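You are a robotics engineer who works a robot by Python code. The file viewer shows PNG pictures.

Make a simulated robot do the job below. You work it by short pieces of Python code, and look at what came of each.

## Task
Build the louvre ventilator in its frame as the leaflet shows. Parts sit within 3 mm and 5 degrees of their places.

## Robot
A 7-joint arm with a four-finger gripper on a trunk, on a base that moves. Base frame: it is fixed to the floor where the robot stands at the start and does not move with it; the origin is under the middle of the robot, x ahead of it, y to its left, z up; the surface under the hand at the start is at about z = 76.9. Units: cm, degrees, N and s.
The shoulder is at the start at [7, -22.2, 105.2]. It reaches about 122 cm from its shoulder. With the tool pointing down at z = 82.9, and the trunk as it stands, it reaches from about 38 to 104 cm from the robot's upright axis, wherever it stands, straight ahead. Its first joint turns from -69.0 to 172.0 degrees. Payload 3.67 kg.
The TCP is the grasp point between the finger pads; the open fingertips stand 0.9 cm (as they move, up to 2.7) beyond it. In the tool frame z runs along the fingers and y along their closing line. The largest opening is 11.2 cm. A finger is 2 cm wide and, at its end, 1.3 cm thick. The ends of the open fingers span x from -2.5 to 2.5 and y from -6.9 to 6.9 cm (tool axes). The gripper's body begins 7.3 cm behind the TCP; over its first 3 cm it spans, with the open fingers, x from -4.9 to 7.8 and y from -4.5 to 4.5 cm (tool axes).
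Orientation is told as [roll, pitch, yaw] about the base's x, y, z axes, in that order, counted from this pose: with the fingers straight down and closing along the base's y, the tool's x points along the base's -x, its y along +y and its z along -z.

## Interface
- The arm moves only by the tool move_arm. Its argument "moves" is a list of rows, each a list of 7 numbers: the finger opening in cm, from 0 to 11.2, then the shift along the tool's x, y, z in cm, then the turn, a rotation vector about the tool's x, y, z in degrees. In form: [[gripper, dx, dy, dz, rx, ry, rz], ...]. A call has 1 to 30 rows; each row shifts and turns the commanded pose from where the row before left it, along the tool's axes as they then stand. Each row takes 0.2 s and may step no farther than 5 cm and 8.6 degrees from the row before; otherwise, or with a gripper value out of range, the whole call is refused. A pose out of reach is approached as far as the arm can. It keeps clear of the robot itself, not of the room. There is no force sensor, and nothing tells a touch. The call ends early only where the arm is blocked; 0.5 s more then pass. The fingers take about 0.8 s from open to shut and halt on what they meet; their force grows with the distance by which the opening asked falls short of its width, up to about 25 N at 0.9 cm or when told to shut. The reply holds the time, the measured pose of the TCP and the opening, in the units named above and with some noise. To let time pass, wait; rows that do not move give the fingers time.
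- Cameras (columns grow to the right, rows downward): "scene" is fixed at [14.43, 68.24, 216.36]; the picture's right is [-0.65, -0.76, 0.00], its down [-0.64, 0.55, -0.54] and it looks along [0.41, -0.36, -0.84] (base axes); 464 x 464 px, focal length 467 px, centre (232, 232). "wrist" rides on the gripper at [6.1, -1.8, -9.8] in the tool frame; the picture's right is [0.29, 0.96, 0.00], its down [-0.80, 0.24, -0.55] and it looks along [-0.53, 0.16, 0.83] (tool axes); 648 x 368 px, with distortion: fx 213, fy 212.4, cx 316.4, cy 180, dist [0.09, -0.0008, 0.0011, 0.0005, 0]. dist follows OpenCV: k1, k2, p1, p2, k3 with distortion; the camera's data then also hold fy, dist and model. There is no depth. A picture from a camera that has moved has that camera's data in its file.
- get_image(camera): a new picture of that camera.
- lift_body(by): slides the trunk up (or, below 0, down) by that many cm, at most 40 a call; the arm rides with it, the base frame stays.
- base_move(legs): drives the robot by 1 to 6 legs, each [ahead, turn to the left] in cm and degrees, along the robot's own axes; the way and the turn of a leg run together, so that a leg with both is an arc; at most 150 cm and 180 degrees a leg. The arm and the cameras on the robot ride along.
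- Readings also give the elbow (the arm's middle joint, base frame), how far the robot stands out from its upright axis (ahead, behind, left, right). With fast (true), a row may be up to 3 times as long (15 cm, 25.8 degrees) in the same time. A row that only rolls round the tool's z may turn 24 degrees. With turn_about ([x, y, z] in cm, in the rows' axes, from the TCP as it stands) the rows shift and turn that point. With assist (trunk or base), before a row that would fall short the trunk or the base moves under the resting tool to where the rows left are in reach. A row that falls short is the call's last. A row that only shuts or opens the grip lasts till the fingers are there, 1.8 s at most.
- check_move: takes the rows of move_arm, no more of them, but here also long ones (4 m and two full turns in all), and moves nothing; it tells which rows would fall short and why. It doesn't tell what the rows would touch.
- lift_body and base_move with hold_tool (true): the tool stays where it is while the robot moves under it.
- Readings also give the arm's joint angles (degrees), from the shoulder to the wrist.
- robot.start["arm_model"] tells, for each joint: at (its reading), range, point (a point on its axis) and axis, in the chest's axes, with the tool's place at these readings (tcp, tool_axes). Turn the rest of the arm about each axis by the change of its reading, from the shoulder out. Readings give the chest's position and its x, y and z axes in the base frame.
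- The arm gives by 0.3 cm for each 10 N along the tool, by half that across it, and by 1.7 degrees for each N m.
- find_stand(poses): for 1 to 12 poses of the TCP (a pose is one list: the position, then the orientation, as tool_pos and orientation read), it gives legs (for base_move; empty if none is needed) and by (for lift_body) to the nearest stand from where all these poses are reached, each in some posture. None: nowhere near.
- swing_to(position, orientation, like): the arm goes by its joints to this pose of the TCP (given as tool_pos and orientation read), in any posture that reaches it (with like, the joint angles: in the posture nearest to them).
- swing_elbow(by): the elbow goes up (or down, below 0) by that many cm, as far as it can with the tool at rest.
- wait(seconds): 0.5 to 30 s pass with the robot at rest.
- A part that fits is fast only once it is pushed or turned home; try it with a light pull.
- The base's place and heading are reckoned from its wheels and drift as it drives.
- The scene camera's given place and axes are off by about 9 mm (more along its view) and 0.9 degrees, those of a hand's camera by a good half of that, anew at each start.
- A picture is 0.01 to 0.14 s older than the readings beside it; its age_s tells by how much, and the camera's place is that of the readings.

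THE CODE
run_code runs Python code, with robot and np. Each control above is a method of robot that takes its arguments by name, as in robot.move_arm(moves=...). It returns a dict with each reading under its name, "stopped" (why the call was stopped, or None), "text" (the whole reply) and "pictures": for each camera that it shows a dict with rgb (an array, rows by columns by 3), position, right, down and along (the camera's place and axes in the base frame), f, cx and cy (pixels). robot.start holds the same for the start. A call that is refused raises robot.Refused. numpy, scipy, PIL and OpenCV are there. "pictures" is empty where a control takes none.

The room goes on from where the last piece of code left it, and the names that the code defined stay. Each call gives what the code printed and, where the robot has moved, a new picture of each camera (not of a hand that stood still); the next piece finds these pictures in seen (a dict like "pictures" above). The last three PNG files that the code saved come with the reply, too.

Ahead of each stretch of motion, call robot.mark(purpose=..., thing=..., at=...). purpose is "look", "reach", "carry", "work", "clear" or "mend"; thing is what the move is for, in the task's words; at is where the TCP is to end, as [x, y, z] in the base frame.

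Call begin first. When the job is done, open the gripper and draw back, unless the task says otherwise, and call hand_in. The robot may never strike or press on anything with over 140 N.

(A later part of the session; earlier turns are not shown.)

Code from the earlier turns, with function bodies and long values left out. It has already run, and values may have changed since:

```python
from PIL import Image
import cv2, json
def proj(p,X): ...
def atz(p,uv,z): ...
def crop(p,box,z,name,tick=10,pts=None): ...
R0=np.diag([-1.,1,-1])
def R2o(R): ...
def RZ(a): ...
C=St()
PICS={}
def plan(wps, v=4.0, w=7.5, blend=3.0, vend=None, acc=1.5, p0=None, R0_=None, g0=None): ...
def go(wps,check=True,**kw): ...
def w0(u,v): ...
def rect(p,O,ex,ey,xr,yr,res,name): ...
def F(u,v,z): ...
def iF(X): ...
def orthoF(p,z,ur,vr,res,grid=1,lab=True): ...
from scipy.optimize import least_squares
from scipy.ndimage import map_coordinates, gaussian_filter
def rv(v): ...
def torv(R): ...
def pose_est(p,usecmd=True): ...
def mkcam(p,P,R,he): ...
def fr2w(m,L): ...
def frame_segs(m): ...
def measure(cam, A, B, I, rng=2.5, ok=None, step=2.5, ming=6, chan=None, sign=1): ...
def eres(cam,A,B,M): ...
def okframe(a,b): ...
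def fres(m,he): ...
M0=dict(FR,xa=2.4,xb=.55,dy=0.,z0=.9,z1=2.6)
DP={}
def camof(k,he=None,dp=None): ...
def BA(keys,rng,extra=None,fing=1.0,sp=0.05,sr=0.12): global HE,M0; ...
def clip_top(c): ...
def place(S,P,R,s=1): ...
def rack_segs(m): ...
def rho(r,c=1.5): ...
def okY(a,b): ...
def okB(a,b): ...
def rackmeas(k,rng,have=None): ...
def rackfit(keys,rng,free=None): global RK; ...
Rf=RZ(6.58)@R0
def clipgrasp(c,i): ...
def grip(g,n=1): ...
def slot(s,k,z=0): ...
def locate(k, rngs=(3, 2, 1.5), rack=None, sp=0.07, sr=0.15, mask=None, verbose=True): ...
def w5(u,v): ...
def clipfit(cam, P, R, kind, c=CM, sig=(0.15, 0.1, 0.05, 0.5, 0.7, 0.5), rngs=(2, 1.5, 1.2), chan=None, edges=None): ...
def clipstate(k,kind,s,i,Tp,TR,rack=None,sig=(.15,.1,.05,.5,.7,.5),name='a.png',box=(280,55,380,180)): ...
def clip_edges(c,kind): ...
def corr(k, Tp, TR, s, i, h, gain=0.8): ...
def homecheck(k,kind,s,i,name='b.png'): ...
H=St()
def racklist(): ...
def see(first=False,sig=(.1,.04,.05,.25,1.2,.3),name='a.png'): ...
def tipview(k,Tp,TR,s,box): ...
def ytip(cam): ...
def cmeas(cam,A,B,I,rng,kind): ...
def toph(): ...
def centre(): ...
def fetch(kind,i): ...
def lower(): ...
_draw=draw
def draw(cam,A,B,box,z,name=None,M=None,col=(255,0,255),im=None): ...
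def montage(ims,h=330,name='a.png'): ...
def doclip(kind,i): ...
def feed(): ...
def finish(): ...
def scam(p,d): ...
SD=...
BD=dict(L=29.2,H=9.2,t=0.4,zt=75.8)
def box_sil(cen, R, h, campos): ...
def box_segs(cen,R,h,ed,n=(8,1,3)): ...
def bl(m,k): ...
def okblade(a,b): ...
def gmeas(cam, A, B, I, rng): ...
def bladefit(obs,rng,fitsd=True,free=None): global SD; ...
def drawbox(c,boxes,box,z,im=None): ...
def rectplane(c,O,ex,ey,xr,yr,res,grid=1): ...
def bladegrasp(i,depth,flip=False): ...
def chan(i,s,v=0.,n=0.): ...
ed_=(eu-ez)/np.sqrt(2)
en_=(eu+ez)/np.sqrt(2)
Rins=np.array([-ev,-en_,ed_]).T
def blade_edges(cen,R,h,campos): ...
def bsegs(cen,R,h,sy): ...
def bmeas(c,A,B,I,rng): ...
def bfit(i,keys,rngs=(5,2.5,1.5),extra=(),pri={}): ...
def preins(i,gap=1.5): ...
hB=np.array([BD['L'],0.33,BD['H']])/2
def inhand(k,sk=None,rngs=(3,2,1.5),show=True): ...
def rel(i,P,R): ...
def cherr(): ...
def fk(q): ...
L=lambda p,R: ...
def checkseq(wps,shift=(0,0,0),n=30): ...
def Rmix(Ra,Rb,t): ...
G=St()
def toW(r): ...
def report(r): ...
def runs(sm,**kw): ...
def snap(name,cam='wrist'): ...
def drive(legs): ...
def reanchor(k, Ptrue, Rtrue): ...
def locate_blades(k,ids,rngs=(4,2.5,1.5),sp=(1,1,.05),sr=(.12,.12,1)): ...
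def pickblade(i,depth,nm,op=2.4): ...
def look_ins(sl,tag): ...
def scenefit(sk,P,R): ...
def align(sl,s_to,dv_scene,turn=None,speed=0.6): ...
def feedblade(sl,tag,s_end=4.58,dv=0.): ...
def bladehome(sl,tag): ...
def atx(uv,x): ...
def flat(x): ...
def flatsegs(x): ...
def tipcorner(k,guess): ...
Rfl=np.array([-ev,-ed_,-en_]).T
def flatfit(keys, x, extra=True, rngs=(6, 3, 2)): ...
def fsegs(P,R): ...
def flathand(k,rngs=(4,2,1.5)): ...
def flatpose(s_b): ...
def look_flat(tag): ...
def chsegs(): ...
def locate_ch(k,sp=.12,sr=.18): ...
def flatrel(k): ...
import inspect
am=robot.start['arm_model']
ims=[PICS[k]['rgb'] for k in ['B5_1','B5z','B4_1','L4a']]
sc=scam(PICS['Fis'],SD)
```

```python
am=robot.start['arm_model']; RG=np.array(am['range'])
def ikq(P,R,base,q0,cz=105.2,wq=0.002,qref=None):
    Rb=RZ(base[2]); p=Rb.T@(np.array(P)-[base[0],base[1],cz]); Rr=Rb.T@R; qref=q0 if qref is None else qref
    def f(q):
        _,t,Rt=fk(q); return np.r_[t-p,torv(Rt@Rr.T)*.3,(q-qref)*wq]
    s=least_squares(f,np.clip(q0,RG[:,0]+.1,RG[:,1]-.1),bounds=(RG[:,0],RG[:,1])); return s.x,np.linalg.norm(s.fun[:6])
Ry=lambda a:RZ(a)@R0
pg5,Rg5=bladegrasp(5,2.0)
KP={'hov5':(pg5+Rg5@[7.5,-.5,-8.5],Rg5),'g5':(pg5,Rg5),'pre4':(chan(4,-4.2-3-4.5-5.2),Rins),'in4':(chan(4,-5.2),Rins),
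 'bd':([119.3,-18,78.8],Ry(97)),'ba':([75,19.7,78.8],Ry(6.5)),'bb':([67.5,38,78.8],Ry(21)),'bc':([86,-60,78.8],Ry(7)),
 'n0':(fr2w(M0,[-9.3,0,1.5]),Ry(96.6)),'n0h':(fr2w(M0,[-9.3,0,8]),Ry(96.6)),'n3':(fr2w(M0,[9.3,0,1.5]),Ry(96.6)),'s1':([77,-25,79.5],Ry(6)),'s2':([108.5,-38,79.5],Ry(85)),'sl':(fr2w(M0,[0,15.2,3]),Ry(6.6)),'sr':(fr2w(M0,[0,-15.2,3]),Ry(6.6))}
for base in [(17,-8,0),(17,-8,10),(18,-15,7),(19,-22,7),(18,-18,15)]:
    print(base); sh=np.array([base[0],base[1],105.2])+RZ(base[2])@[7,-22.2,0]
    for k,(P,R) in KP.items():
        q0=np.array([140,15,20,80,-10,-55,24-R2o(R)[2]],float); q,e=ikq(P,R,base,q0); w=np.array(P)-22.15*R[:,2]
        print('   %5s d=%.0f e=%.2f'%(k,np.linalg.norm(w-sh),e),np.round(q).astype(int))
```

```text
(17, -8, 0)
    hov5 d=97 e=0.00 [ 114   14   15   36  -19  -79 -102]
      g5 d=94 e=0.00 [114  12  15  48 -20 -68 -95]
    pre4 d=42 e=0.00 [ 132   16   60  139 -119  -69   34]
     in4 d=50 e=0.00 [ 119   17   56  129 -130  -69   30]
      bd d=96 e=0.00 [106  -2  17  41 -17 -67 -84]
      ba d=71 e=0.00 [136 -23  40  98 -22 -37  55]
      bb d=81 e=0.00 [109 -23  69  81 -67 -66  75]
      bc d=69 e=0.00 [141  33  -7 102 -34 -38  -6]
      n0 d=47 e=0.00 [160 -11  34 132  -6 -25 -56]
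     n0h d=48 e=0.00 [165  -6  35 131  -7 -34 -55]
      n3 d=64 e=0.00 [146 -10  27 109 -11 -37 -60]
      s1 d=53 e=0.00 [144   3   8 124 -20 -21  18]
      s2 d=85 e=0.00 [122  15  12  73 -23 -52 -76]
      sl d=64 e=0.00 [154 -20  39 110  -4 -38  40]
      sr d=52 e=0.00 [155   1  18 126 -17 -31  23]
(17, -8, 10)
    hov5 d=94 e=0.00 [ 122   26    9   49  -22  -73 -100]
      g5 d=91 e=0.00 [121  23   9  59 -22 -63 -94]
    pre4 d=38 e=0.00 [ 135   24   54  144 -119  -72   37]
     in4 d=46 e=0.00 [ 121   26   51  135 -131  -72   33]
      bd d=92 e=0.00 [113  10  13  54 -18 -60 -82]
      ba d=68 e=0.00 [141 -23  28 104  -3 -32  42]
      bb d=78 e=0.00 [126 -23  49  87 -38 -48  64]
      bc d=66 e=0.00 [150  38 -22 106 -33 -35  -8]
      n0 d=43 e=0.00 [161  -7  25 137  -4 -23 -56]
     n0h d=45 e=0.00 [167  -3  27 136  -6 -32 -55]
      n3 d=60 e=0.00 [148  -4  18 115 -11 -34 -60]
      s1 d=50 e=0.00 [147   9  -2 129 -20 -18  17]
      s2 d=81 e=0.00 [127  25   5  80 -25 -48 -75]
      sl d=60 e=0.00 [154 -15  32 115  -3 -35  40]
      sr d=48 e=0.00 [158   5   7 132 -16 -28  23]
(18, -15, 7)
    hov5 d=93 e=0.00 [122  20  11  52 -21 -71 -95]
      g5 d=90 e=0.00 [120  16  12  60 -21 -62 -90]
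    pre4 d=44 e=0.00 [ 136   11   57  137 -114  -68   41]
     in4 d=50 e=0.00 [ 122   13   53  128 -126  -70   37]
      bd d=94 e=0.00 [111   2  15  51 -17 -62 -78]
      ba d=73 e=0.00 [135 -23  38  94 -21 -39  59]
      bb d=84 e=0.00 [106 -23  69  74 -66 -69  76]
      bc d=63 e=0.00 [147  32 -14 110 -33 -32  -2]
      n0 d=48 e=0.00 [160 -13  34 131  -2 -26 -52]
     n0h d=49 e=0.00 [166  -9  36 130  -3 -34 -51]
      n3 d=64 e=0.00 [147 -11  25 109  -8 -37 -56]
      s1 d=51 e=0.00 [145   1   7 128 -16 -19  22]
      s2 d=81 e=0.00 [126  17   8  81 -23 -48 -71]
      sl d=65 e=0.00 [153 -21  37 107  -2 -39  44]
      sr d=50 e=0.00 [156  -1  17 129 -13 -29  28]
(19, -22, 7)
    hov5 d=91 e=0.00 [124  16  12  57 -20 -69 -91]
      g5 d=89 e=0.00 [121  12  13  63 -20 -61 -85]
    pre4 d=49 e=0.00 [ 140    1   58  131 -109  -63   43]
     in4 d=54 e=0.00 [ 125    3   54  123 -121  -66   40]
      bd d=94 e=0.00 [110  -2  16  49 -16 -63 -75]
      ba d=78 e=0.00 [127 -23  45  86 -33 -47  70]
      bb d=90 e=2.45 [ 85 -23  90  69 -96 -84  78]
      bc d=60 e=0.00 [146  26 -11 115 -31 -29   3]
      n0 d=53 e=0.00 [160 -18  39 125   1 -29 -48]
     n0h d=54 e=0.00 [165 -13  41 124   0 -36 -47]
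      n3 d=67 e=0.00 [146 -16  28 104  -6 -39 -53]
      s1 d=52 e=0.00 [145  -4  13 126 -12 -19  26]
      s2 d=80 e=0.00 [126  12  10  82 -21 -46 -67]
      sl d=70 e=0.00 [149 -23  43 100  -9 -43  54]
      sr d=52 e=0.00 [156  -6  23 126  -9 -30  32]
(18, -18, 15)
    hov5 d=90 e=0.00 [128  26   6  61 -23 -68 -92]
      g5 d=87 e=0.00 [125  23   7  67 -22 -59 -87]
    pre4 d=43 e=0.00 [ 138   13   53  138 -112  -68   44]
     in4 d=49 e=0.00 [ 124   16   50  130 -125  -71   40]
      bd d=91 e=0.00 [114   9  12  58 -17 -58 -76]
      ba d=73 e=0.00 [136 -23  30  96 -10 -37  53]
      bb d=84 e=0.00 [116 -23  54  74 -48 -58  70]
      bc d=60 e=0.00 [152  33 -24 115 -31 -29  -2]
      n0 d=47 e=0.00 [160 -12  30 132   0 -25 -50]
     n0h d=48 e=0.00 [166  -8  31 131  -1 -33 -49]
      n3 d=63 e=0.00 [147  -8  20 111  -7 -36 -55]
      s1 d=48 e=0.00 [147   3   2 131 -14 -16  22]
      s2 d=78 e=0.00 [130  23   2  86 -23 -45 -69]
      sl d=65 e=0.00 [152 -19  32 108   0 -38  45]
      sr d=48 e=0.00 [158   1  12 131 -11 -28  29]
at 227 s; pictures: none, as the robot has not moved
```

```python
def simlegs(b,legs,n=20):
    x,y,h=b; out=[]
    for s,t in legs:
        for i in range(n):
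            hm=np.radians(h+t/n/2); x+=s/n*np.cos(hm); y+=s/n*np.sin(hm); h+=t/n; out.append((x,y,h))
    return np.array(out)
b0=np.array(C.raw['robot x, y, heading'])+[G.t[0],G.t[1],0]; bt=np.array([16,-17,17.])
mk=lambda z:[[12,-z[1]],[z[0],0],[20,z[1]+bt[2]-b0[2]]]
s=least_squares(lambda z:simlegs(b0,mk(z))[-1,:2]-bt[:2],[50,85]); LEGS=[[round(float(a),2),round(float(b),2)] for a,b in mk(s.x)]; print(LEGS)
tr=simlegs(b0,LEGS)
Pw=np.array([101,-45,102.]); relp=RZ(-bt[2])@(Pw-[bt[0],bt[1],0]); Pnow=RZ(b0[2])@relp+[b0[0],b0[1],0]; Rnow=Ry(98.66-bt[2]+b0[2]); print(Pnow,R2o(Rnow))
for t in tr[::5]: print(np.round(t,1),np.round(RZ(t[2])@relp+[t[0],t[1],0],1)[:2])
print(checkseq([(Pnow,Rnow,6.0)]))
for k,(P,R) in KP.items():
    q0=np.array([140,15,20,80,-10,-55,24-R2o(R)[2]],float); q,e=ikq(P,R,bt,q0); w=np.array(P)-22.15*R[:,2]; sh=np.array([bt[0],bt[1],105.2])+RZ(bt[2])@[7,-22.2,0]
    print('   %5s d=%.0f e=%.2f'%(k,np.linalg.norm(w-sh),e),np.round(q).astype(int))
```

```text
[[12.0, -95.14], [49.91, 0.0], [20.0, 111.74]]
[ 73.11   0.11 102.  ] [ 0.    0.   82.06]
[ 0.2 51.2 -4.4] [69.2 -5.8]
[  3.1  50.4 -28.1] [ 43.2 -29.6]
[  5.4  48.5 -51.9] [  9.8 -40.9]
[  6.7  45.8 -75.7] [-25.3 -37.8]
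[  6.7  40.9 -94.7] [-50.8 -27.7]
[  5.7  28.5 -94.7] [-51.8 -40.1]
[  4.6  16.  -94.7] [-52.9 -52.5]
[  3.6   3.6 -94.7] [-53.9 -65. ]
[  2.7  -7.3 -89.2] [-47.8 -81.2]
[  4.  -12.1 -61.2] [  -6.  -101.1]
[  7.4 -15.8 -33.3] [ 40.2 -99. ]
[ 12.  -17.4  -5.3] [ 80.  -75.6]
every row is in reach
    hov5 d=91 e=0.00 [127  29   5  57 -23 -69 -94]
      g5 d=89 e=0.00 [124  25   6  64 -22 -60 -88]
    pre4 d=43 e=0.00 [ 138   17   51  138 -114  -69   42]
     in4 d=49 e=0.00 [ 124   21   48  130 -126  -70   38]
      bd d=92 e=0.00 [113  12  11  55 -17 -60 -77]
      ba d=72 e=0.00 [137 -23  25  96  -3 -36  46]
      bb d=84 e=0.00 [121 -23  47  76 -38 -54  65]
      bc d=62 e=0.00 [153  35 -27 112 -31 -30  -4]
      n0 d=47 e=0.00 [159 -10  26 132  -1 -25 -51]
     n0h d=48 e=0.00 [166  -6  27 131  -2 -33 -50]
      n3 d=63 e=0.00 [147  -6  17 111  -8 -36 -56]
      s1 d=49 e=0.00 [147   6  -1 130 -15 -17  21]
      s2 d=79 e=0.00 [130  25   1  84 -24 -46 -70]
      sl d=64 e=0.00 [151 -17  29 109  -1 -38  44]
      sr d=49 e=0.00 [158   3   8 130 -12 -28  28]
at 227 s; pictures: scene, wrist
```

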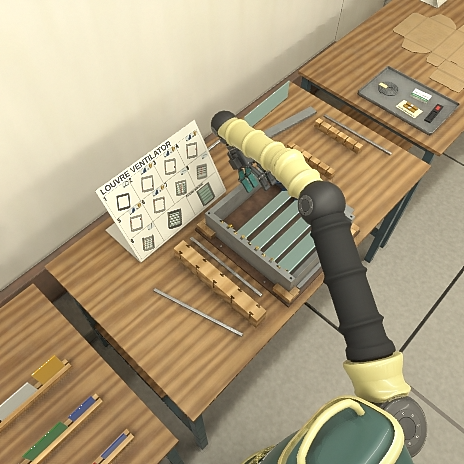

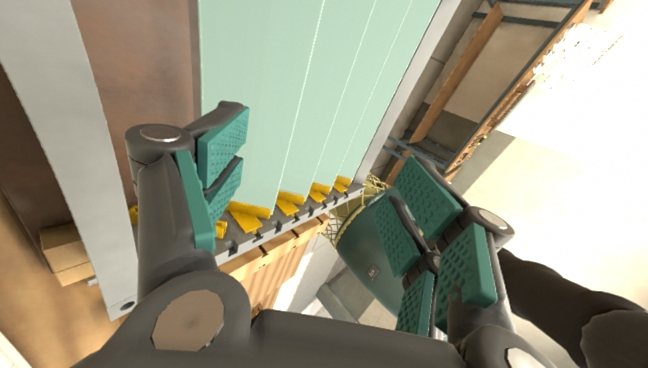

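```python
c=camof('Fi'); im=crop(c,(320,0,648,368),3,None,tick=20)
for x in range(-200,60,40):
    for y in range(-160,120,40):
        X=np.array([x,y,0.]); d=X-c['position']
        if d@c['along']>0.4*np.linalg.norm(d):
            u=proj(c,X); p=(int((u[0]-320+.5)*3),int((u[1]+.5)*3)); cv2.circle(im,p,3,(255,0,0),-1); cv2.putText(im,'%d,%d'%(x,y),p,0,.4,(0,0,255),1)
Image.fromarray(im).save('a.png')
print([np.round(atz(sc,uv,0),0) for uv in [(463,463),(463,300),(463,170),(300,463)]])
```

```text
[array([-31., -22.,   0.]), array([ 13., -84.,  -0.]), array([  63., -157.,    0.]), array([13., 31.,  0.])]
at 227 s; pictures: a.png
```

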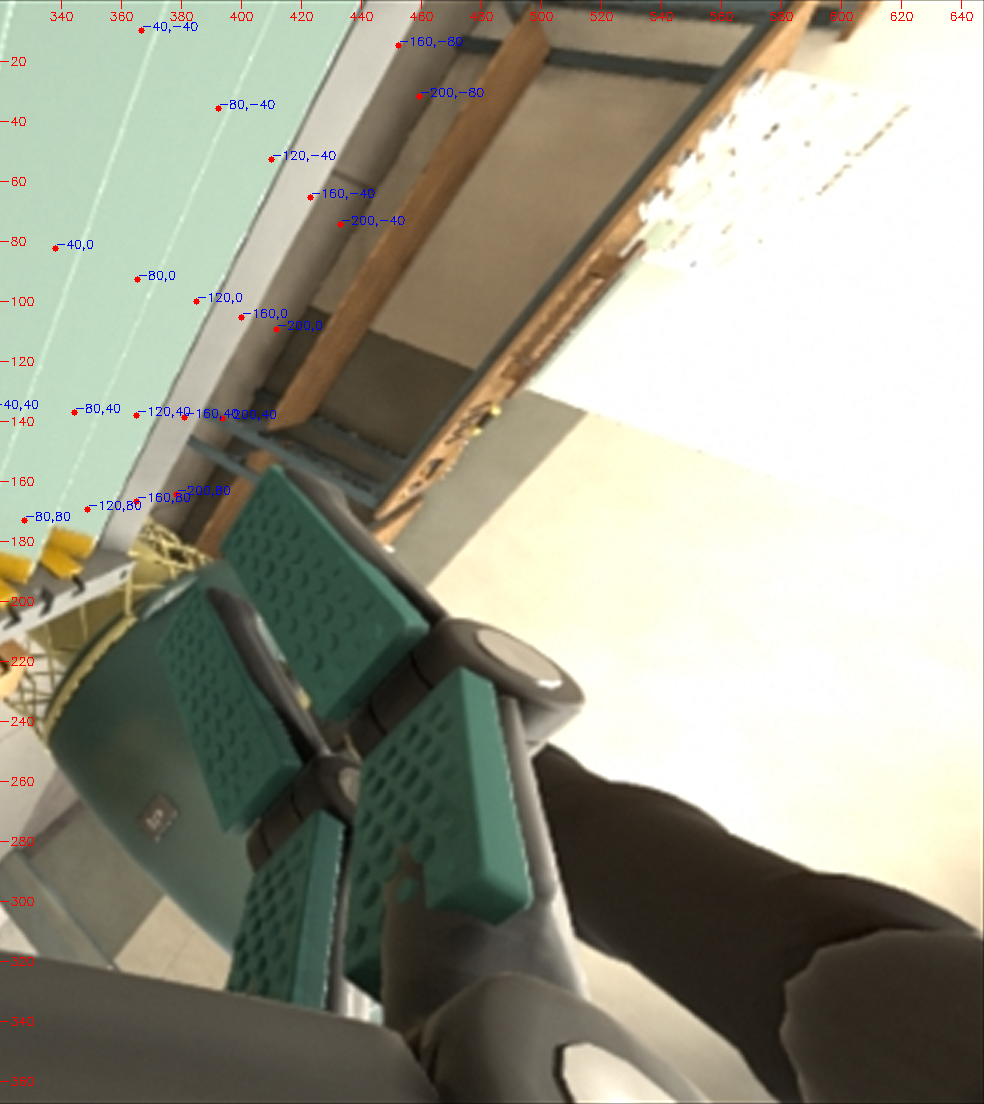

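```python
pg5,Rg5=bladegrasp(5,2.0)
robot.mark(purpose='reach',thing='fifth blade',at=[float(x) for x in pg5])
go([(Pnow,Rnow,5.5,3.0)])
snap('D0'); locate('D0',rngs=(4,3,2,1.5),sp=.15,sr=.2)
r=drive(LEGS)
snap('D1'); snap('D1s','scene')
```

```text
t 229.2 pos [72.99, 0.11, 101.96] o [0.0, 0.0, 81.8] g 5.58 | err [-0.12 -0.   -0.04] [-0.    0.   -0.26] | q [154.3, 40.3, 8.3, 92.5, -43.6, -67.9, -73.1] chest z 105.21 
D0 n 104 0 res 0.05 hand-cmd (uvz) [-0.1   0.01 -0.08] rot [ 0.01  0.11 -0.15]
None [-0.57 51.15  0.4 ] [ 14.09 -18.12  15.8 ] [78.4, 28.0, 30.0, 64.1]
t 241.0 pos [98.54, -47.6, 101.99] o [0.1, 0.0, 97.2] g 5.5 | err [-0.05  0.27 -0.01] [-0.01  0.1  -0.26] | q [154.3, 40.2, 8.2, 92.5, -43.4, -68.0, -73.2] chest z 105.26
at 241 s; pictures: scene, wrist
```

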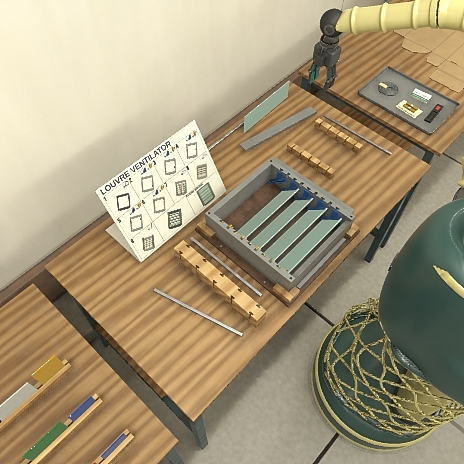

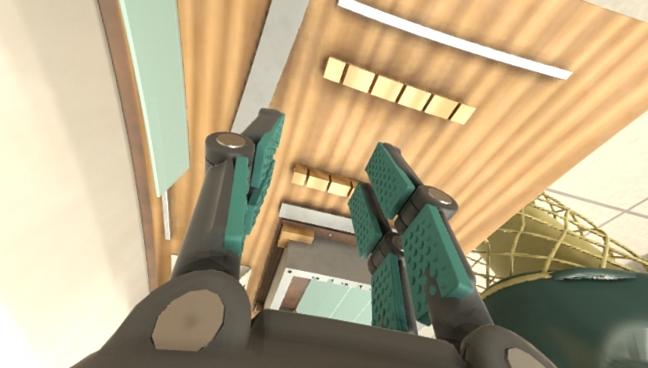

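```python
c=camof('D1'); A,B,I=frame_segs(M0)
im=_draw(c,A,B,(240,190,400,330),5)
cen,Rb,h=bl(BD,5); A2,B2,I2=bsegs(cen,Rb,h,np.sign((Rb.T@(c['position']-cen))[1]))
im2=_draw(c,A2,B2,(90,0,230,250),3)
montage([im,im2],700)
```

```text
at 241 s; pictures: a.png
```

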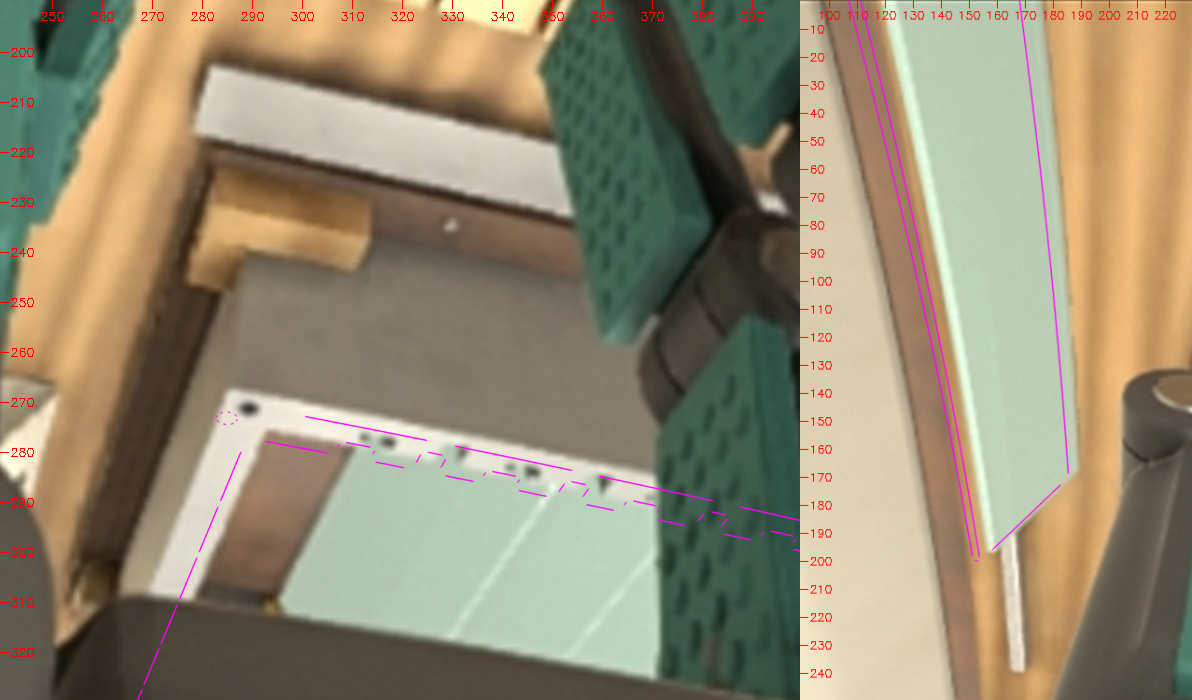

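```python
def planar(k,d0=None,rngs=(2.5,2,1.5),syaw=.6,extra=None):
    A,B,I=frame_segs(M0)
    if d0 is not None: DP[k]=np.array(d0,float)
    for rng in rngs:
        M=measure(camof(k),A,B,I,rng,okframe)
        f=lambda d:np.r_[rho(eres(camof(k,None,d),A,B,M)/.25),d[:2]/2,d[2]/.08,d[3:5]/.12,d[5]/syaw,(extra(d) if extra else [])]
        s=least_squares(f,DP.get(k,np.zeros(6)),x_scale=.1); DP[k]=s.x
    cov=np.linalg.inv(s.jac.T@s.jac); print(k,len(M),'d',s.x,'+-',np.sqrt(np.diag(cov))); return M
hole=fr2w(M0,[17.79,-15.98,0]); X=atz(camof('D1',None,np.zeros(6)),(289.2,271.3),hole[2]); print(hole-X)
M=planar('D1',np.r_[hole-X,0,0,0]); c=camof('D1')
im=_draw(c,A,B,(240,190,400,330),5,M=M)
im2=_draw(c,A2,B2,(90,0,230,250),3); montage([im,im2],700)
```

```text
[0.56 0.89 0.  ]
D1 53 d [ 0.67  0.91 -0.    0.    0.06  0.19] +- [0.12 0.11 0.06 0.11 0.1  0.17]
at 241 s; pictures: a.png
```

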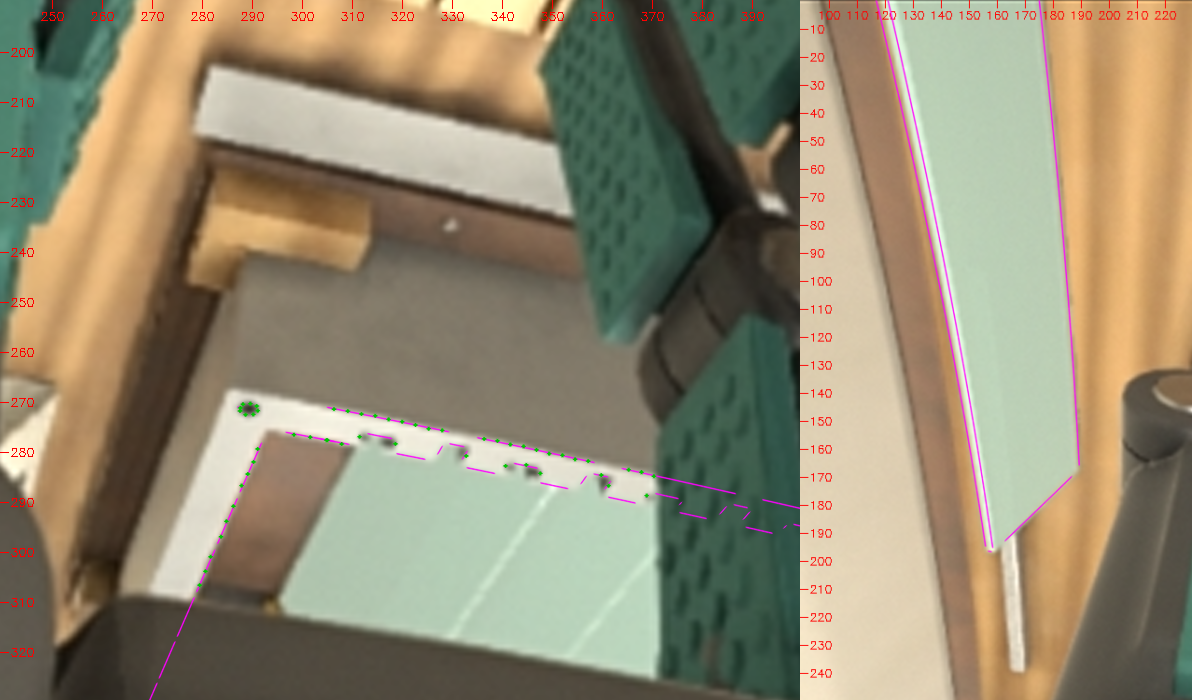

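```python
c=camof('D1'); reanchor('D1',c['P'],c['R']); M=planar('D1')
o=bfit(5,['D1'],rngs=(3,2,1.5)); c,A2,B2,M2=o[0]
Image.fromarray(_draw(c,A2,B2,(90,0,230,250),3,M=M2)).save('a.png')
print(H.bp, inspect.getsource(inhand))
```

```text
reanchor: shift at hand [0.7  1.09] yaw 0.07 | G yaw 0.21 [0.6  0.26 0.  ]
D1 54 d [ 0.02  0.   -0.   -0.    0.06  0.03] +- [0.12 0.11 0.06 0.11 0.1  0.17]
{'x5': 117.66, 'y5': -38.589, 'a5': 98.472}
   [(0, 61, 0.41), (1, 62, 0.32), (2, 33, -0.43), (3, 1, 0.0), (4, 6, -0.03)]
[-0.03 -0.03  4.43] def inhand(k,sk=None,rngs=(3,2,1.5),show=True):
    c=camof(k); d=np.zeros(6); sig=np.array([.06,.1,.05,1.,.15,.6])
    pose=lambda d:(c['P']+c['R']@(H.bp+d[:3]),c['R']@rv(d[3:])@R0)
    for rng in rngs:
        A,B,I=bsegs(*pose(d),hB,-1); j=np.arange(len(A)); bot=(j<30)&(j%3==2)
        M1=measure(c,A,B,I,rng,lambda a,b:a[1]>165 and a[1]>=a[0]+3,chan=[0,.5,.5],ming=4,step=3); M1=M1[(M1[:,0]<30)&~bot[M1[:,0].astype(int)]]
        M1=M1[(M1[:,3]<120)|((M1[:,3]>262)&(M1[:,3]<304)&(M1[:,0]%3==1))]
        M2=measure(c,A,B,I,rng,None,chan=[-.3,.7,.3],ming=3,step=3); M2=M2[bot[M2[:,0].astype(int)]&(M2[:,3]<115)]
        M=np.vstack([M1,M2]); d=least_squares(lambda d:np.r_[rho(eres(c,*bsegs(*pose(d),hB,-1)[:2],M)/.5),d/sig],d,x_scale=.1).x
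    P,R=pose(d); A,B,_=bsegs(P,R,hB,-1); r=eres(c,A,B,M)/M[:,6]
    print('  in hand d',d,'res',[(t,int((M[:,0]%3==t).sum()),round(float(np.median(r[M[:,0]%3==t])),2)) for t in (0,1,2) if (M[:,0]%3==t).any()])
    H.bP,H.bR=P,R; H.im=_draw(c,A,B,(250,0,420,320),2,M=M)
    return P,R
at 241 s; pictures: a.png
```

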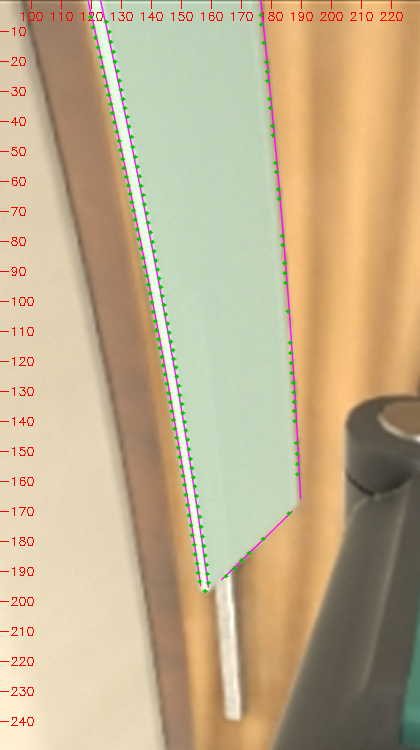

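```python
pg5,Rg5=bladegrasp(5,2.7); robot.mark(purpose='reach',thing='fifth blade',at=[float(x) for x in pg5])
hv=pg5+Rg5@[6.5,-0.3,-9.5]
go([(hv+[-6,-1,2.5],Rg5,5.5,3.0),(hv,Rg5,5.5,2.0)],blend=4,vend=0.4)
snap('L5b'); o=bfit(5,['L5b'],rngs=(4,2.5,1.5)); c,A2,B2,M2=o[0]
Image.fromarray(_draw(c,A2,B2,(220,0,420,320),3,M=M2)).save('a.png')
```

```text
t 243.5 pos [118.8, -44.96, 94.26] o [0.2, 0.0, 98.41] g 5.5 | err [-0.11  0.01 -0.12] [-0.03  0.2  -0.06] | q [124.0, 32.4, 19.7, 55.0, -35.9, -73.7, -87.0] chest z 105.27 
{'x5': 117.56, 'y5': -38.394, 'a5': 98.396}
   [(0, 74, -0.24), (1, 75, -0.23), (3, 1, -0.45), (4, 1, 0.28), (5, 1, -0.03)]
at 243 s; pictures: scene, wrist, a.png
```

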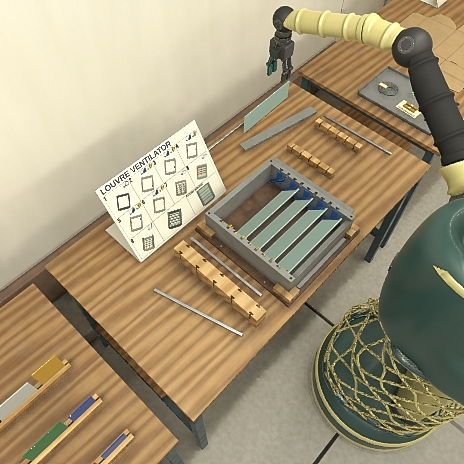

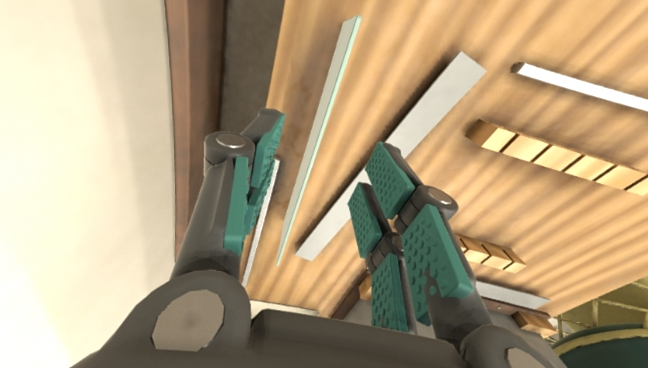

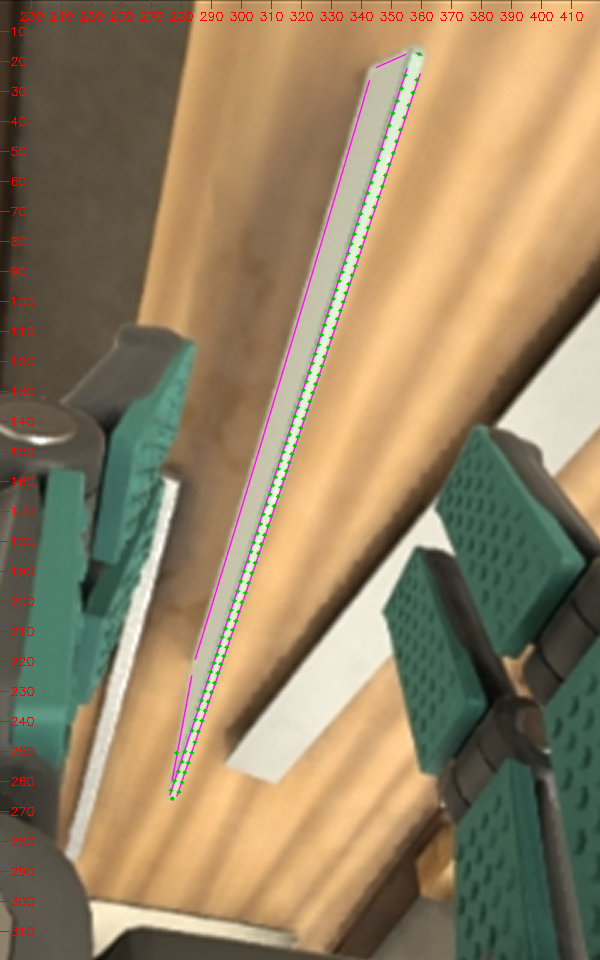

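```python
im0=_draw(c,A2,B2,(335,5,375,40),12,M=M2)
pg5,Rg5=bladegrasp(5,2.7)
go([(pg5+[0,0,6.0],Rg5,5.5,1.6),(pg5+[0,0,1.5],Rg5,5.5,0.9),(pg5,Rg5,3.0,0.5)],blend=1.5,vend=0.3)
k='L5g'; snap(k); c=camof(k); cen,Rb,h=bl(BD,5)
H.bp=c['R'].T@(cen-c['P']); print('blade centre in hand',H.bp,'yaw',torv(c['R'].T@Rb@R0))
A,B,I=bsegs(cen,Rb,h,np.sign((Rb.T@(c['position']-cen))[1])); M=bmeas(c,A,B,I,6); r=eres(c,A,B,M)/M[:,6]
print([round(float(np.median(r[M[:,0]%3==t])),2) for t in (0,1) if (M[:,0]%3==t).any()])
montage([im0,_draw(c,A,B,(260,0,420,320),2)],560)
```

```text
t 246.5 pos [117.3, -38.39, 84.71] o [0.3, 0.0, 98.41] g 2.97 | err [-0.26  0.   -0.17] [-0.04  0.3   0.01] | q [119.9, 30.0, 20.3, 61.4, -36.3, -64.6, -81.0] chest z 105.31 
blade centre in hand [ 0.01 -0.09  4.37] yaw [0.14 0.   0.  ]
[-1.59, 0.82]
at 246 s; pictures: scene, wrist, a.png
```

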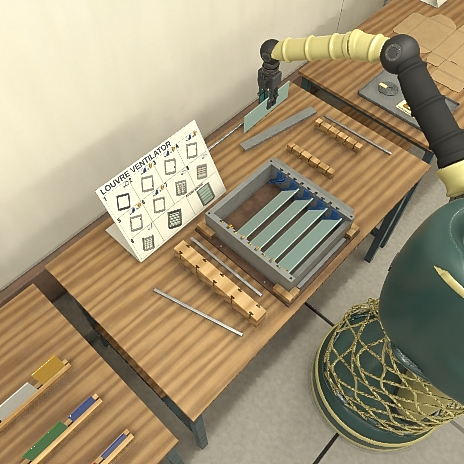

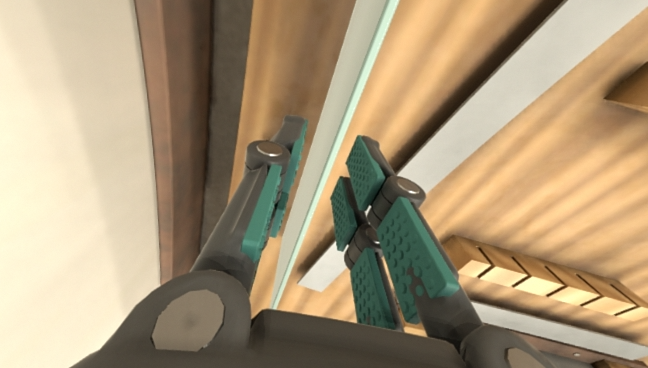

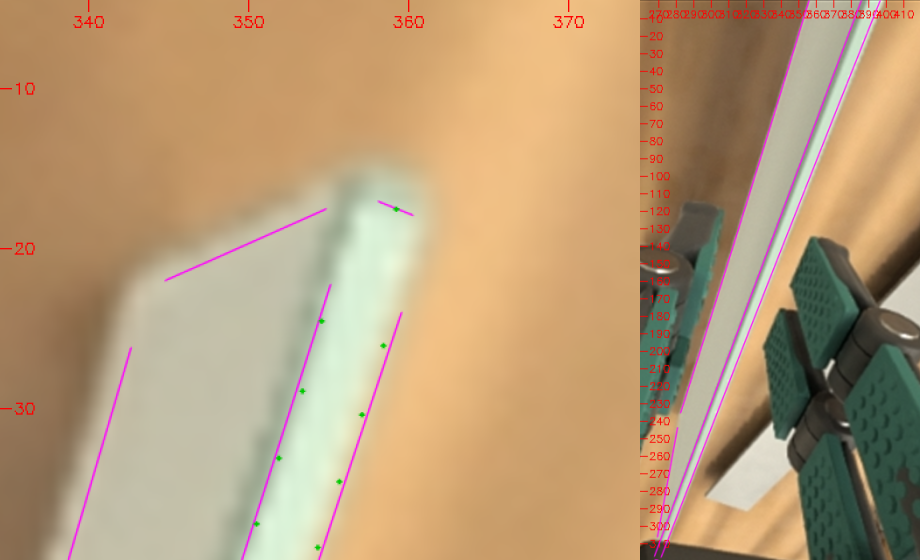

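```python
r=grip(0.0); assert 0.25<r['gripper_width']<0.5
H.bp[1]=0; H.bp[0]=0.17; H.bp[2]=4.43
pre=preins(4,2.0); print(pre, chan(4,-4.2))
robot.mark(purpose='carry',thing='fifth blade',at=[float(x) for x in preins(4,-7.0)])
Rm=Rmix(Rg5,Rins,0.5)
wps=[(C.p+[0,0,6],None,0,2.0),(np.array([108,-35,99.]),Rg5,0,4.0),(np.array([84,-18,104.]),Rmix(Rg5,Rins,0.6),0,4.0),(pre-5*ed_,Rins,0,3.0),(pre,Rins,0,1.5)]
sm=plan(wps,blend=6)
for p,R,g in sm:
    cen=p+R@H.bp; cs=np.array([cen+R@[a*14.6,0,b*4.5] for a in(1,-1) for b in (1,-1)])
    print(np.round(p,1),'low z %.1f'%cs[:,2].min(),'left end',np.round(cs[2],1))
print(checkseq(wps+[(preins(4,-8.7),Rins,0,2.)]))
```

```text
t 247.0 pos [117.35, -38.39, 84.74] o [0.1, 0.0, 98.41] g 0.42 | err [-0.21  0.   -0.14] [-0.01  0.1   0.01] | q [119.9, 30.0, 20.3, 61.4, -36.3, -64.5, -81.1] chest z 105.31 
[73.56 -1.7  91.78] [81.26 -0.98 84.05]
[117.6 -38.4  86.5] low z 77.6 left end [115.5 -24.1  77.6]
[117.5 -38.4  88.5] low z 79.5 left end [115.4 -24.1  79.5]
[117.2 -38.2  90.3] low z 81.3 left end [115.  -24.   81.3]
[116.  -37.8  92.1] low z 83.2 left end [113.9 -23.6  83.2]
[113.3 -36.9  94.5] low z 85.6 left end [111.2 -22.6  85.6]
[110.3 -35.7  96.8] low z 87.9 left end [108.2 -21.5  87.9]
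[107.3 -34.2  98.6] low z 89.7 left end [105.3 -19.9  89.7]
[104.2 -32.3  99.7] low z 90.8 left end [102.8 -17.9  90.8]
[101.1 -30.1 100.4] low z 91.6 left end [100.2 -15.6  91.6]
[ 97.9 -27.8 101.1] low z 92.3 left end [ 97.6 -13.3  92.3]
[ 94.7 -25.6 101.8] low z 93.1 left end [ 95.  -11.   93.1]
[ 91.6 -23.3 102.4] low z 93.9 left end [92.4 -8.7 93.9]
[ 88.4 -21.1 103.1] low z 94.8 left end [89.8 -6.4 94.8]
[ 85.4 -18.8 103.3] low z 95.2 left end [87.4 -4.  95.2]
[ 83.2 -16.8 102.9] low z 95.0 left end [85.6 -2.  95. ]
[ 81.2 -14.8 102.2] low z 94.5 left end [83.9  0.  94.5]
[ 79.4 -12.8 101.1] low z 93.6 left end [82.5  2.1 93.6]
[ 77.6 -10.7 100. ] low z 92.7 left end [81.   4.2 92.7]
[75.8 -8.7 98.9] low z 91.8 left end [79.5  6.3 91.8]
[74.  -6.6 97.8] low z 90.9 left end [78.   8.4 90.9]
[72.2 -4.5 96.6] low z 90.0 left end [76.5 10.5 90. ]
[70.9 -2.8 95.5] low z 89.1 left end [75.5 12.2 89.1]
[71.  -2.2 94.6] low z 88.3 left end [75.6 12.9 88.3]
[71.7 -1.9 93.7] low z 87.4 left end [76.3 13.1 87.4]
[72.7 -1.8 92.6] low z 86.3 left end [77.3 13.3 86.3]
[73.6 -1.7 91.8] low z 85.5 left end [78.2 13.4 85.5]
every row is in reach
at 247 s; pictures: scene, wrist
```

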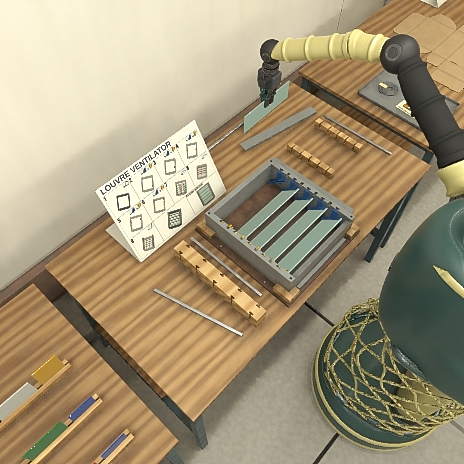

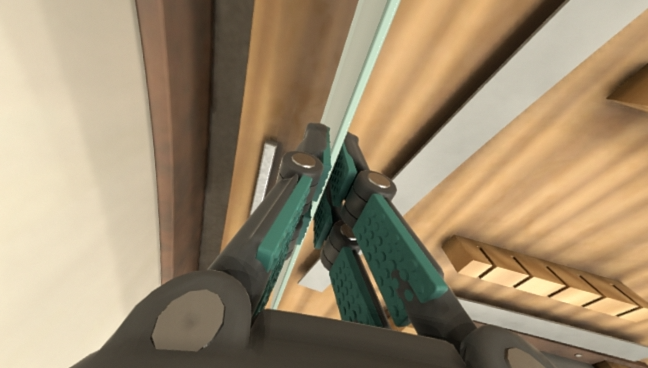

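```python
pre=preins(4,3.7)
wps=[(C.p+[0,0,6],None,0,2.0),(np.array([108,-35,99.]),Rg5,0,4.0),(np.array([84,-18,104.]),Rmix(Rg5,Rins,0.6),0,4.0),(pre-4*ed_,Rins,0,3.0),(pre,Rins,0,1.5)]
go(wps,blend=6,vend=0.4)
look_ins(4,'I5a')
```

```text
t 252.8 pos [72.2, -1.76, 92.89] o [-44.7, 0.1, 96.81] g 0.42 | err [-0.17  0.07 -0.09] [-0.13  0.29  0.23] | q [153.8, -1.1, 36.9, 136.1, -112.1, -44.4, 52.5] chest z 105.23 
I5a n 92 0 res 0.05 hand-cmd (uvz) [-0.03  0.08 -0.09] rot [-0.15  0.22  0.15]
  in hand d [-0.    0.01  0.   -0.55 -0.    0.07] res [(0, 14, -0.02), (1, 31, -0.06), (2, 30, 0.01)]
  lower corners (s,v,n) [-7.89 14.66 -0.2 ] [ -7.89 -14.5   -0.13] rot about (s,v,n) [-0.14  0.77 -0.  ]
  scene: shift along, up, in-plane turn [ 0.29  0.06 -0.06] 53
at 253 s; pictures: scene, wrist, a.png
```

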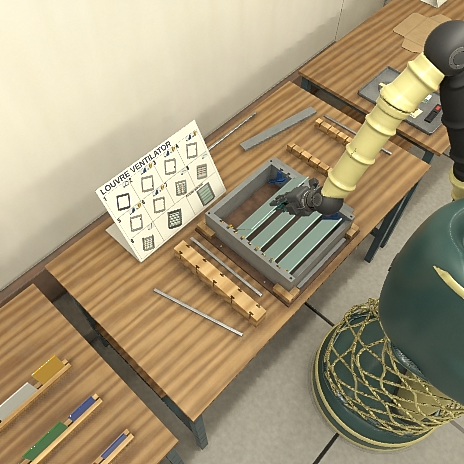

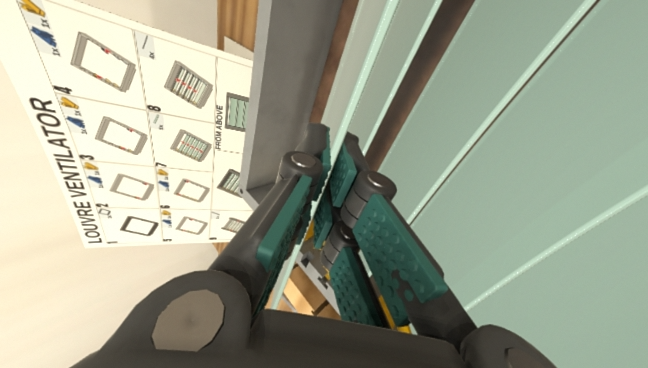

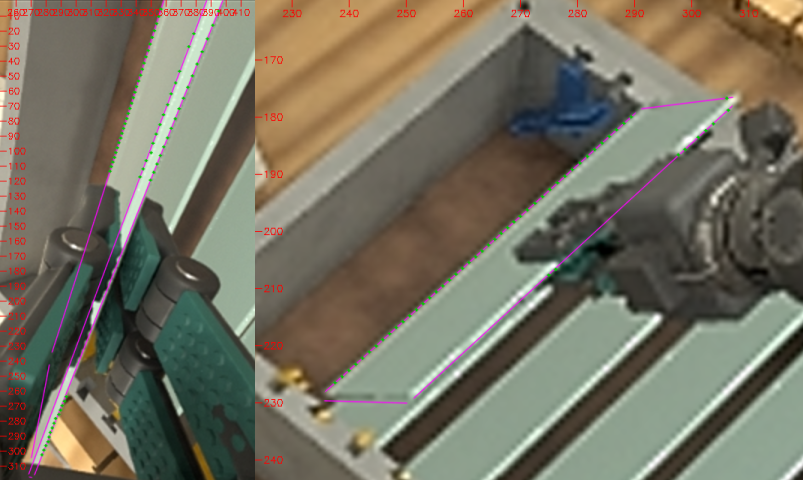

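```python
sc=scam(PICS['I5as'],SD); P,R=H.bP,H.bR
a=drawbox(sc,[(P,R,hB)],(226,216,262,244),16); b=drawbox(sc,[(P,R,hB)],(280,164,316,192),16)
c=camof('I5a'); A,B,I=frame_segs(M0); M=measure(c,A,B,I,2,okframe); d=_draw(c,A,B,(235,170,365,300),5,M=M)
Image.fromarray(np.hstack([a,b])).save('a.png'); Image.fromarray(d).save('b.png')
# profiles across both ends in the scene picture
for e in (1,-1):
    vs=np.arange(-1.2,1.21,.15); rows=[]
    for s_ in np.linspace(-3.5,3.5,15):
        X=P+(R@np.array([e*(14.6+vs),-0.19+0*vs,s_+0*vs])).T; u=proj(sc,X); rows.append([map_coordinates(sc['rgb'][...,ch].astype(float),[u[:,1],u[:,0]],order=1) for ch in range(3)])
    print(e,np.round(vs,2)); print(np.round(np.mean(rows,0)).astype(int))
```

```text
1 [-1.2  -1.05 -0.9  -0.75 -0.6  -0.45 -0.3  -0.15 -0.    0.15  0.3   0.45  0.6   0.75  0.9   1.05  1.2 ]
[[145 145 145 145 146 146 146 144 135 125 117 120 125 129 132 133 133]
 [162 162 162 162 163 162 162 159 150 139 130 132 136 140 141 142 141]
 [143 144 144 144 144 144 144 141 132 121 112 114 118 121 123 123 121]]
-1 [-1.2  -1.05 -0.9  -0.75 -0.6  -0.45 -0.3  -0.15 -0.    0.15  0.3   0.45  0.6   0.75  0.9   1.05  1.2 ]
[[147 148 148 148 147 147 146 146 148 150 153 155 158 160 163 164 165]
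 [162 162 161 160 158 156 154 152 152 152 152 152 152 152 152 151 150]
 [145 144 144 143 141 138 136 133 132 131 131 130 128 127 126 124 122]]
at 253 s; pictures: a.png, b.png
```

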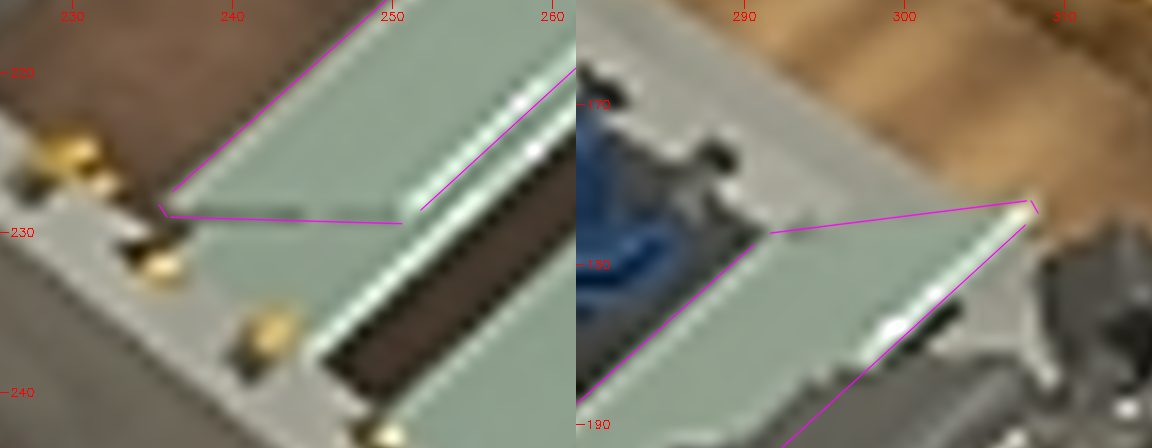

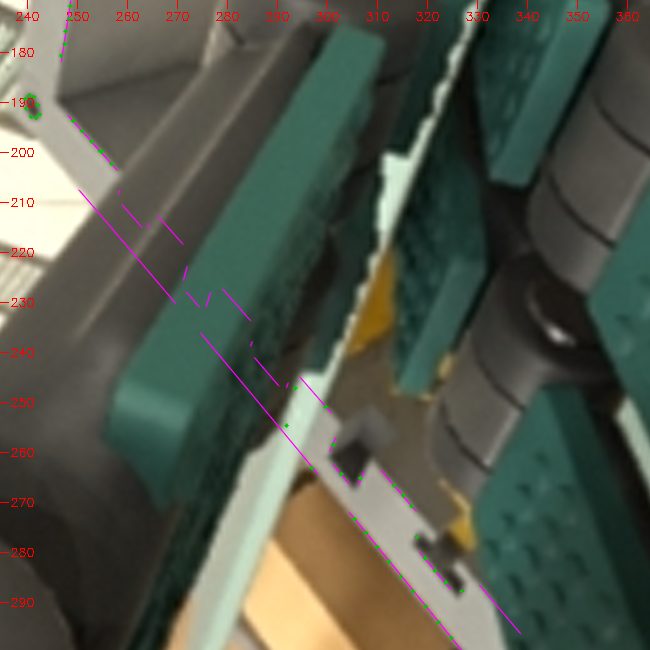

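```python
p,R=align(4,-4.9,-0.03)
go([(p,R,0,0.8)],vend=0.3); look_ins(4,'I5b'); print(cherr())
```

```text
align rot [-0.   -0.77 -0.  ] shift [ 2.99 -0.05  0.19]
t 254.0 pos [74.46, -1.47, 90.78] o [-45.8, 0.2, 96.71] g 0.42 | err [-0.06  0.17 -0.14] [-0.2  -0.05  0.13] | q [150.2, -1.7, 35.0, 134.5, -117.1, -45.8, 55.2] chest z 105.23 
I5b n 91 0 res 0.04 hand-cmd (uvz) [-0.01  0.04 -0.08] rot [-0.17 -0.06  0.15]
  in hand d [-0.    0.02 -0.01 -0.37  0.01  0.11] res [(0, 16, 0.72), (1, 29, 0.29), (2, 30, -0.01)]
  lower corners (s,v,n) [-4.91 14.57  0.06] [ -4.92 -14.59   0.12] rot about (s,v,n) [-0.12 -0.46 -0.03]
  scene: shift along, up, in-plane turn [-0.01  0.06 -0.41] 66
[ 0.07  0.17 -0.13]
at 254 s; pictures: scene, wrist, a.png
```

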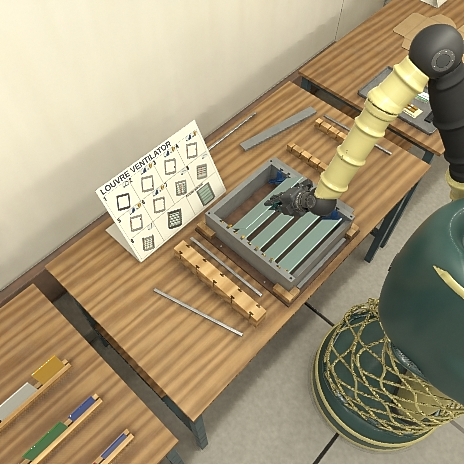

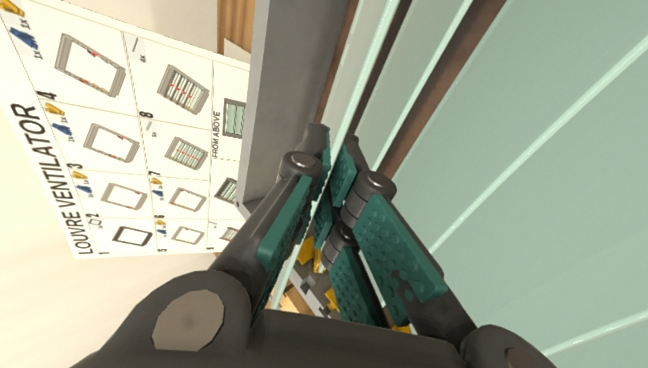

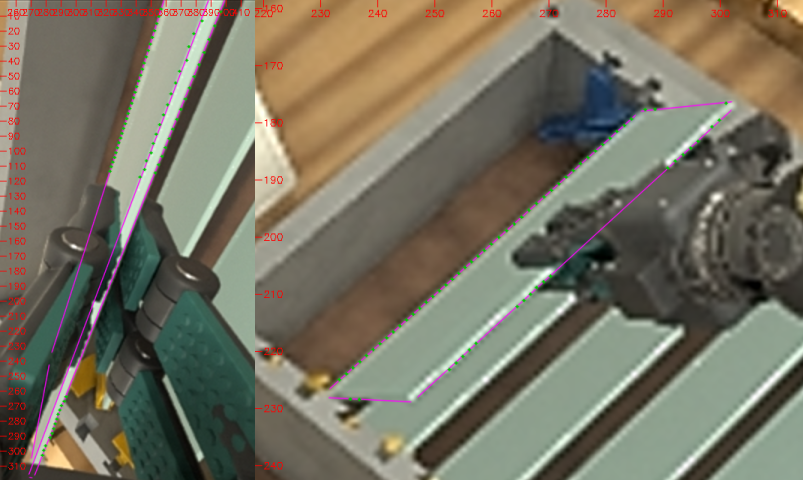

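```python
def feedblade2(sl,tag,s_end,corr):
    s0=H.rel[0][0]; e0=cherr()
    go([(C.p+corr+0.3*ed_,None,0,0.4),(C.p+corr+(-3.1-s0)*ed_,None,0,0.4)],vend=0.3,blend=.1); e=cherr(); print('err',e0,e)
    snap(tag); locate(tag,sp=.15,sr=.2); P,R=inhand(tag); m,t=rel(sl,P,R); H.rel=(m,t)
    assert e[0]-e0[0]>-0.3 and m[0]>-3.4
    go([(C.p+(s_end-1.2-m[0])*ed_,None,0,1.3),(C.p+(s_end-m[0])*ed_,None,0,0.6)],blend=0.1,vend=0.3); print('err',cherr())
    snap(tag+'2'); locate(tag+'2',sp=.15,sr=.2); P,R=inhand(tag+'2'); rel(sl,P,R)
feedblade2(4,'I5c',4.5,-0.07*en_)
```

```text
t 255.6 pos [75.73, -1.53, 89.45] o [-45.8, 0.2, 96.71] g 0.42 | err [-0.01 -0.04 -0.14] [-0.2  -0.05  0.13] | q [148.1, -1.8, 33.9, 133.3, -119.1, -46.1, 56.1] chest z 105.23 
err [ 0.07  0.17 -0.13] [ 0.08 -0.03 -0.11]
I5c n 82 0 res 0.06 hand-cmd (uvz) [ 0.03  0.05 -0.07] rot [-0.11 -0.04  0.15]
  in hand d [-0.    0.03 -0.02 -0.43  0.01  0.05] res [(0, 16, 0.75), (1, 28, 0.27), (2, 30, -0.01)]
  lower corners (s,v,n) [-3.09 14.59  0.01] [ -3.08 -14.57   0.08] rot about (s,v,n) [-0.14 -0.39  0.02]
t 257.5 pos [81.08, -0.79, 84.04] o [-45.8, 0.2, 96.71] g 0.42 | err [ 0.01  0.09 -0.18] [-0.2  -0.05  0.13] | q [139.8, -2.0, 29.7, 127.4, -125.9, -46.6, 57.7] chest z 105.23 
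err [ 0.14  0.09 -0.12]
I5c2 n 65 0 res 0.05 hand-cmd (uvz) [ 0.01  0.06 -0.11] rot [-0.09  0.02  0.11]
  in hand d [ 0.    0.03 -0.02 -0.51  0.01 -0.03] res [(0, 16, 0.71), (1, 31, 0.17), (2, 30, 0.01)]
  lower corners (s,v,n) [ 4.52 14.6  -0.08] [  4.52 -14.57   0.01] rot about (s,v,n) [-0.17 -0.25  0.  ]
at 257 s; pictures: scene, wrist
```

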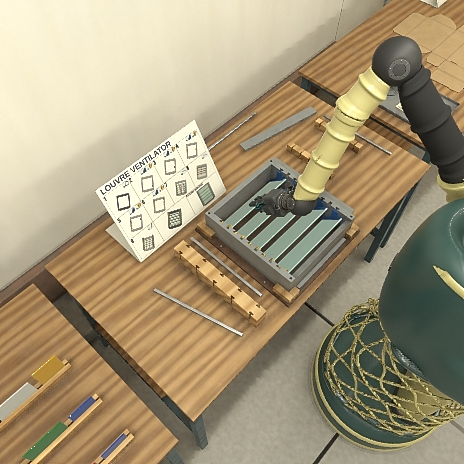

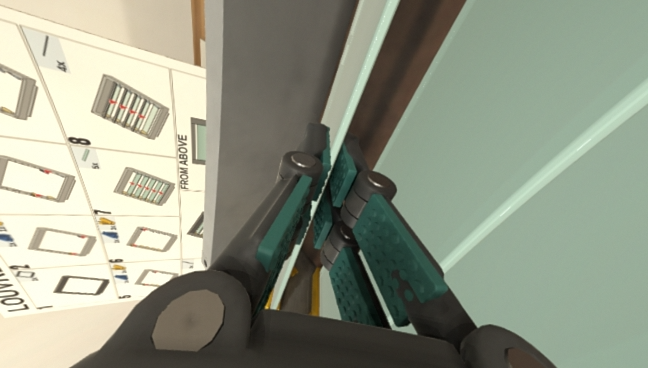

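```python
a=crop(camof('I5c2'),(10,20,220,230),4,None,tick=0)
b=crop(camof('L5b'),(440,40,580,110),6,None); c_=crop(camof('D1'),(320,0,460,70),6,None)
Image.fromarray(np.hstack([a,np.vstack([b,c_])])).save('a.png')
snap('tmp'); print(H.__dict__.keys())
```

```text
dict_keys(['gone', 'nm', 'kind', 's', 'i', 'tag', 'n', 'Tp', 'TR', 'k', 'r', 'moved', 'at', 'usetip', 'quiet', 'bp', 'bP', 'bR', 'im', 'im0', 'rel', 'sc', 'fd'])
at 257 s; pictures: a.png
```

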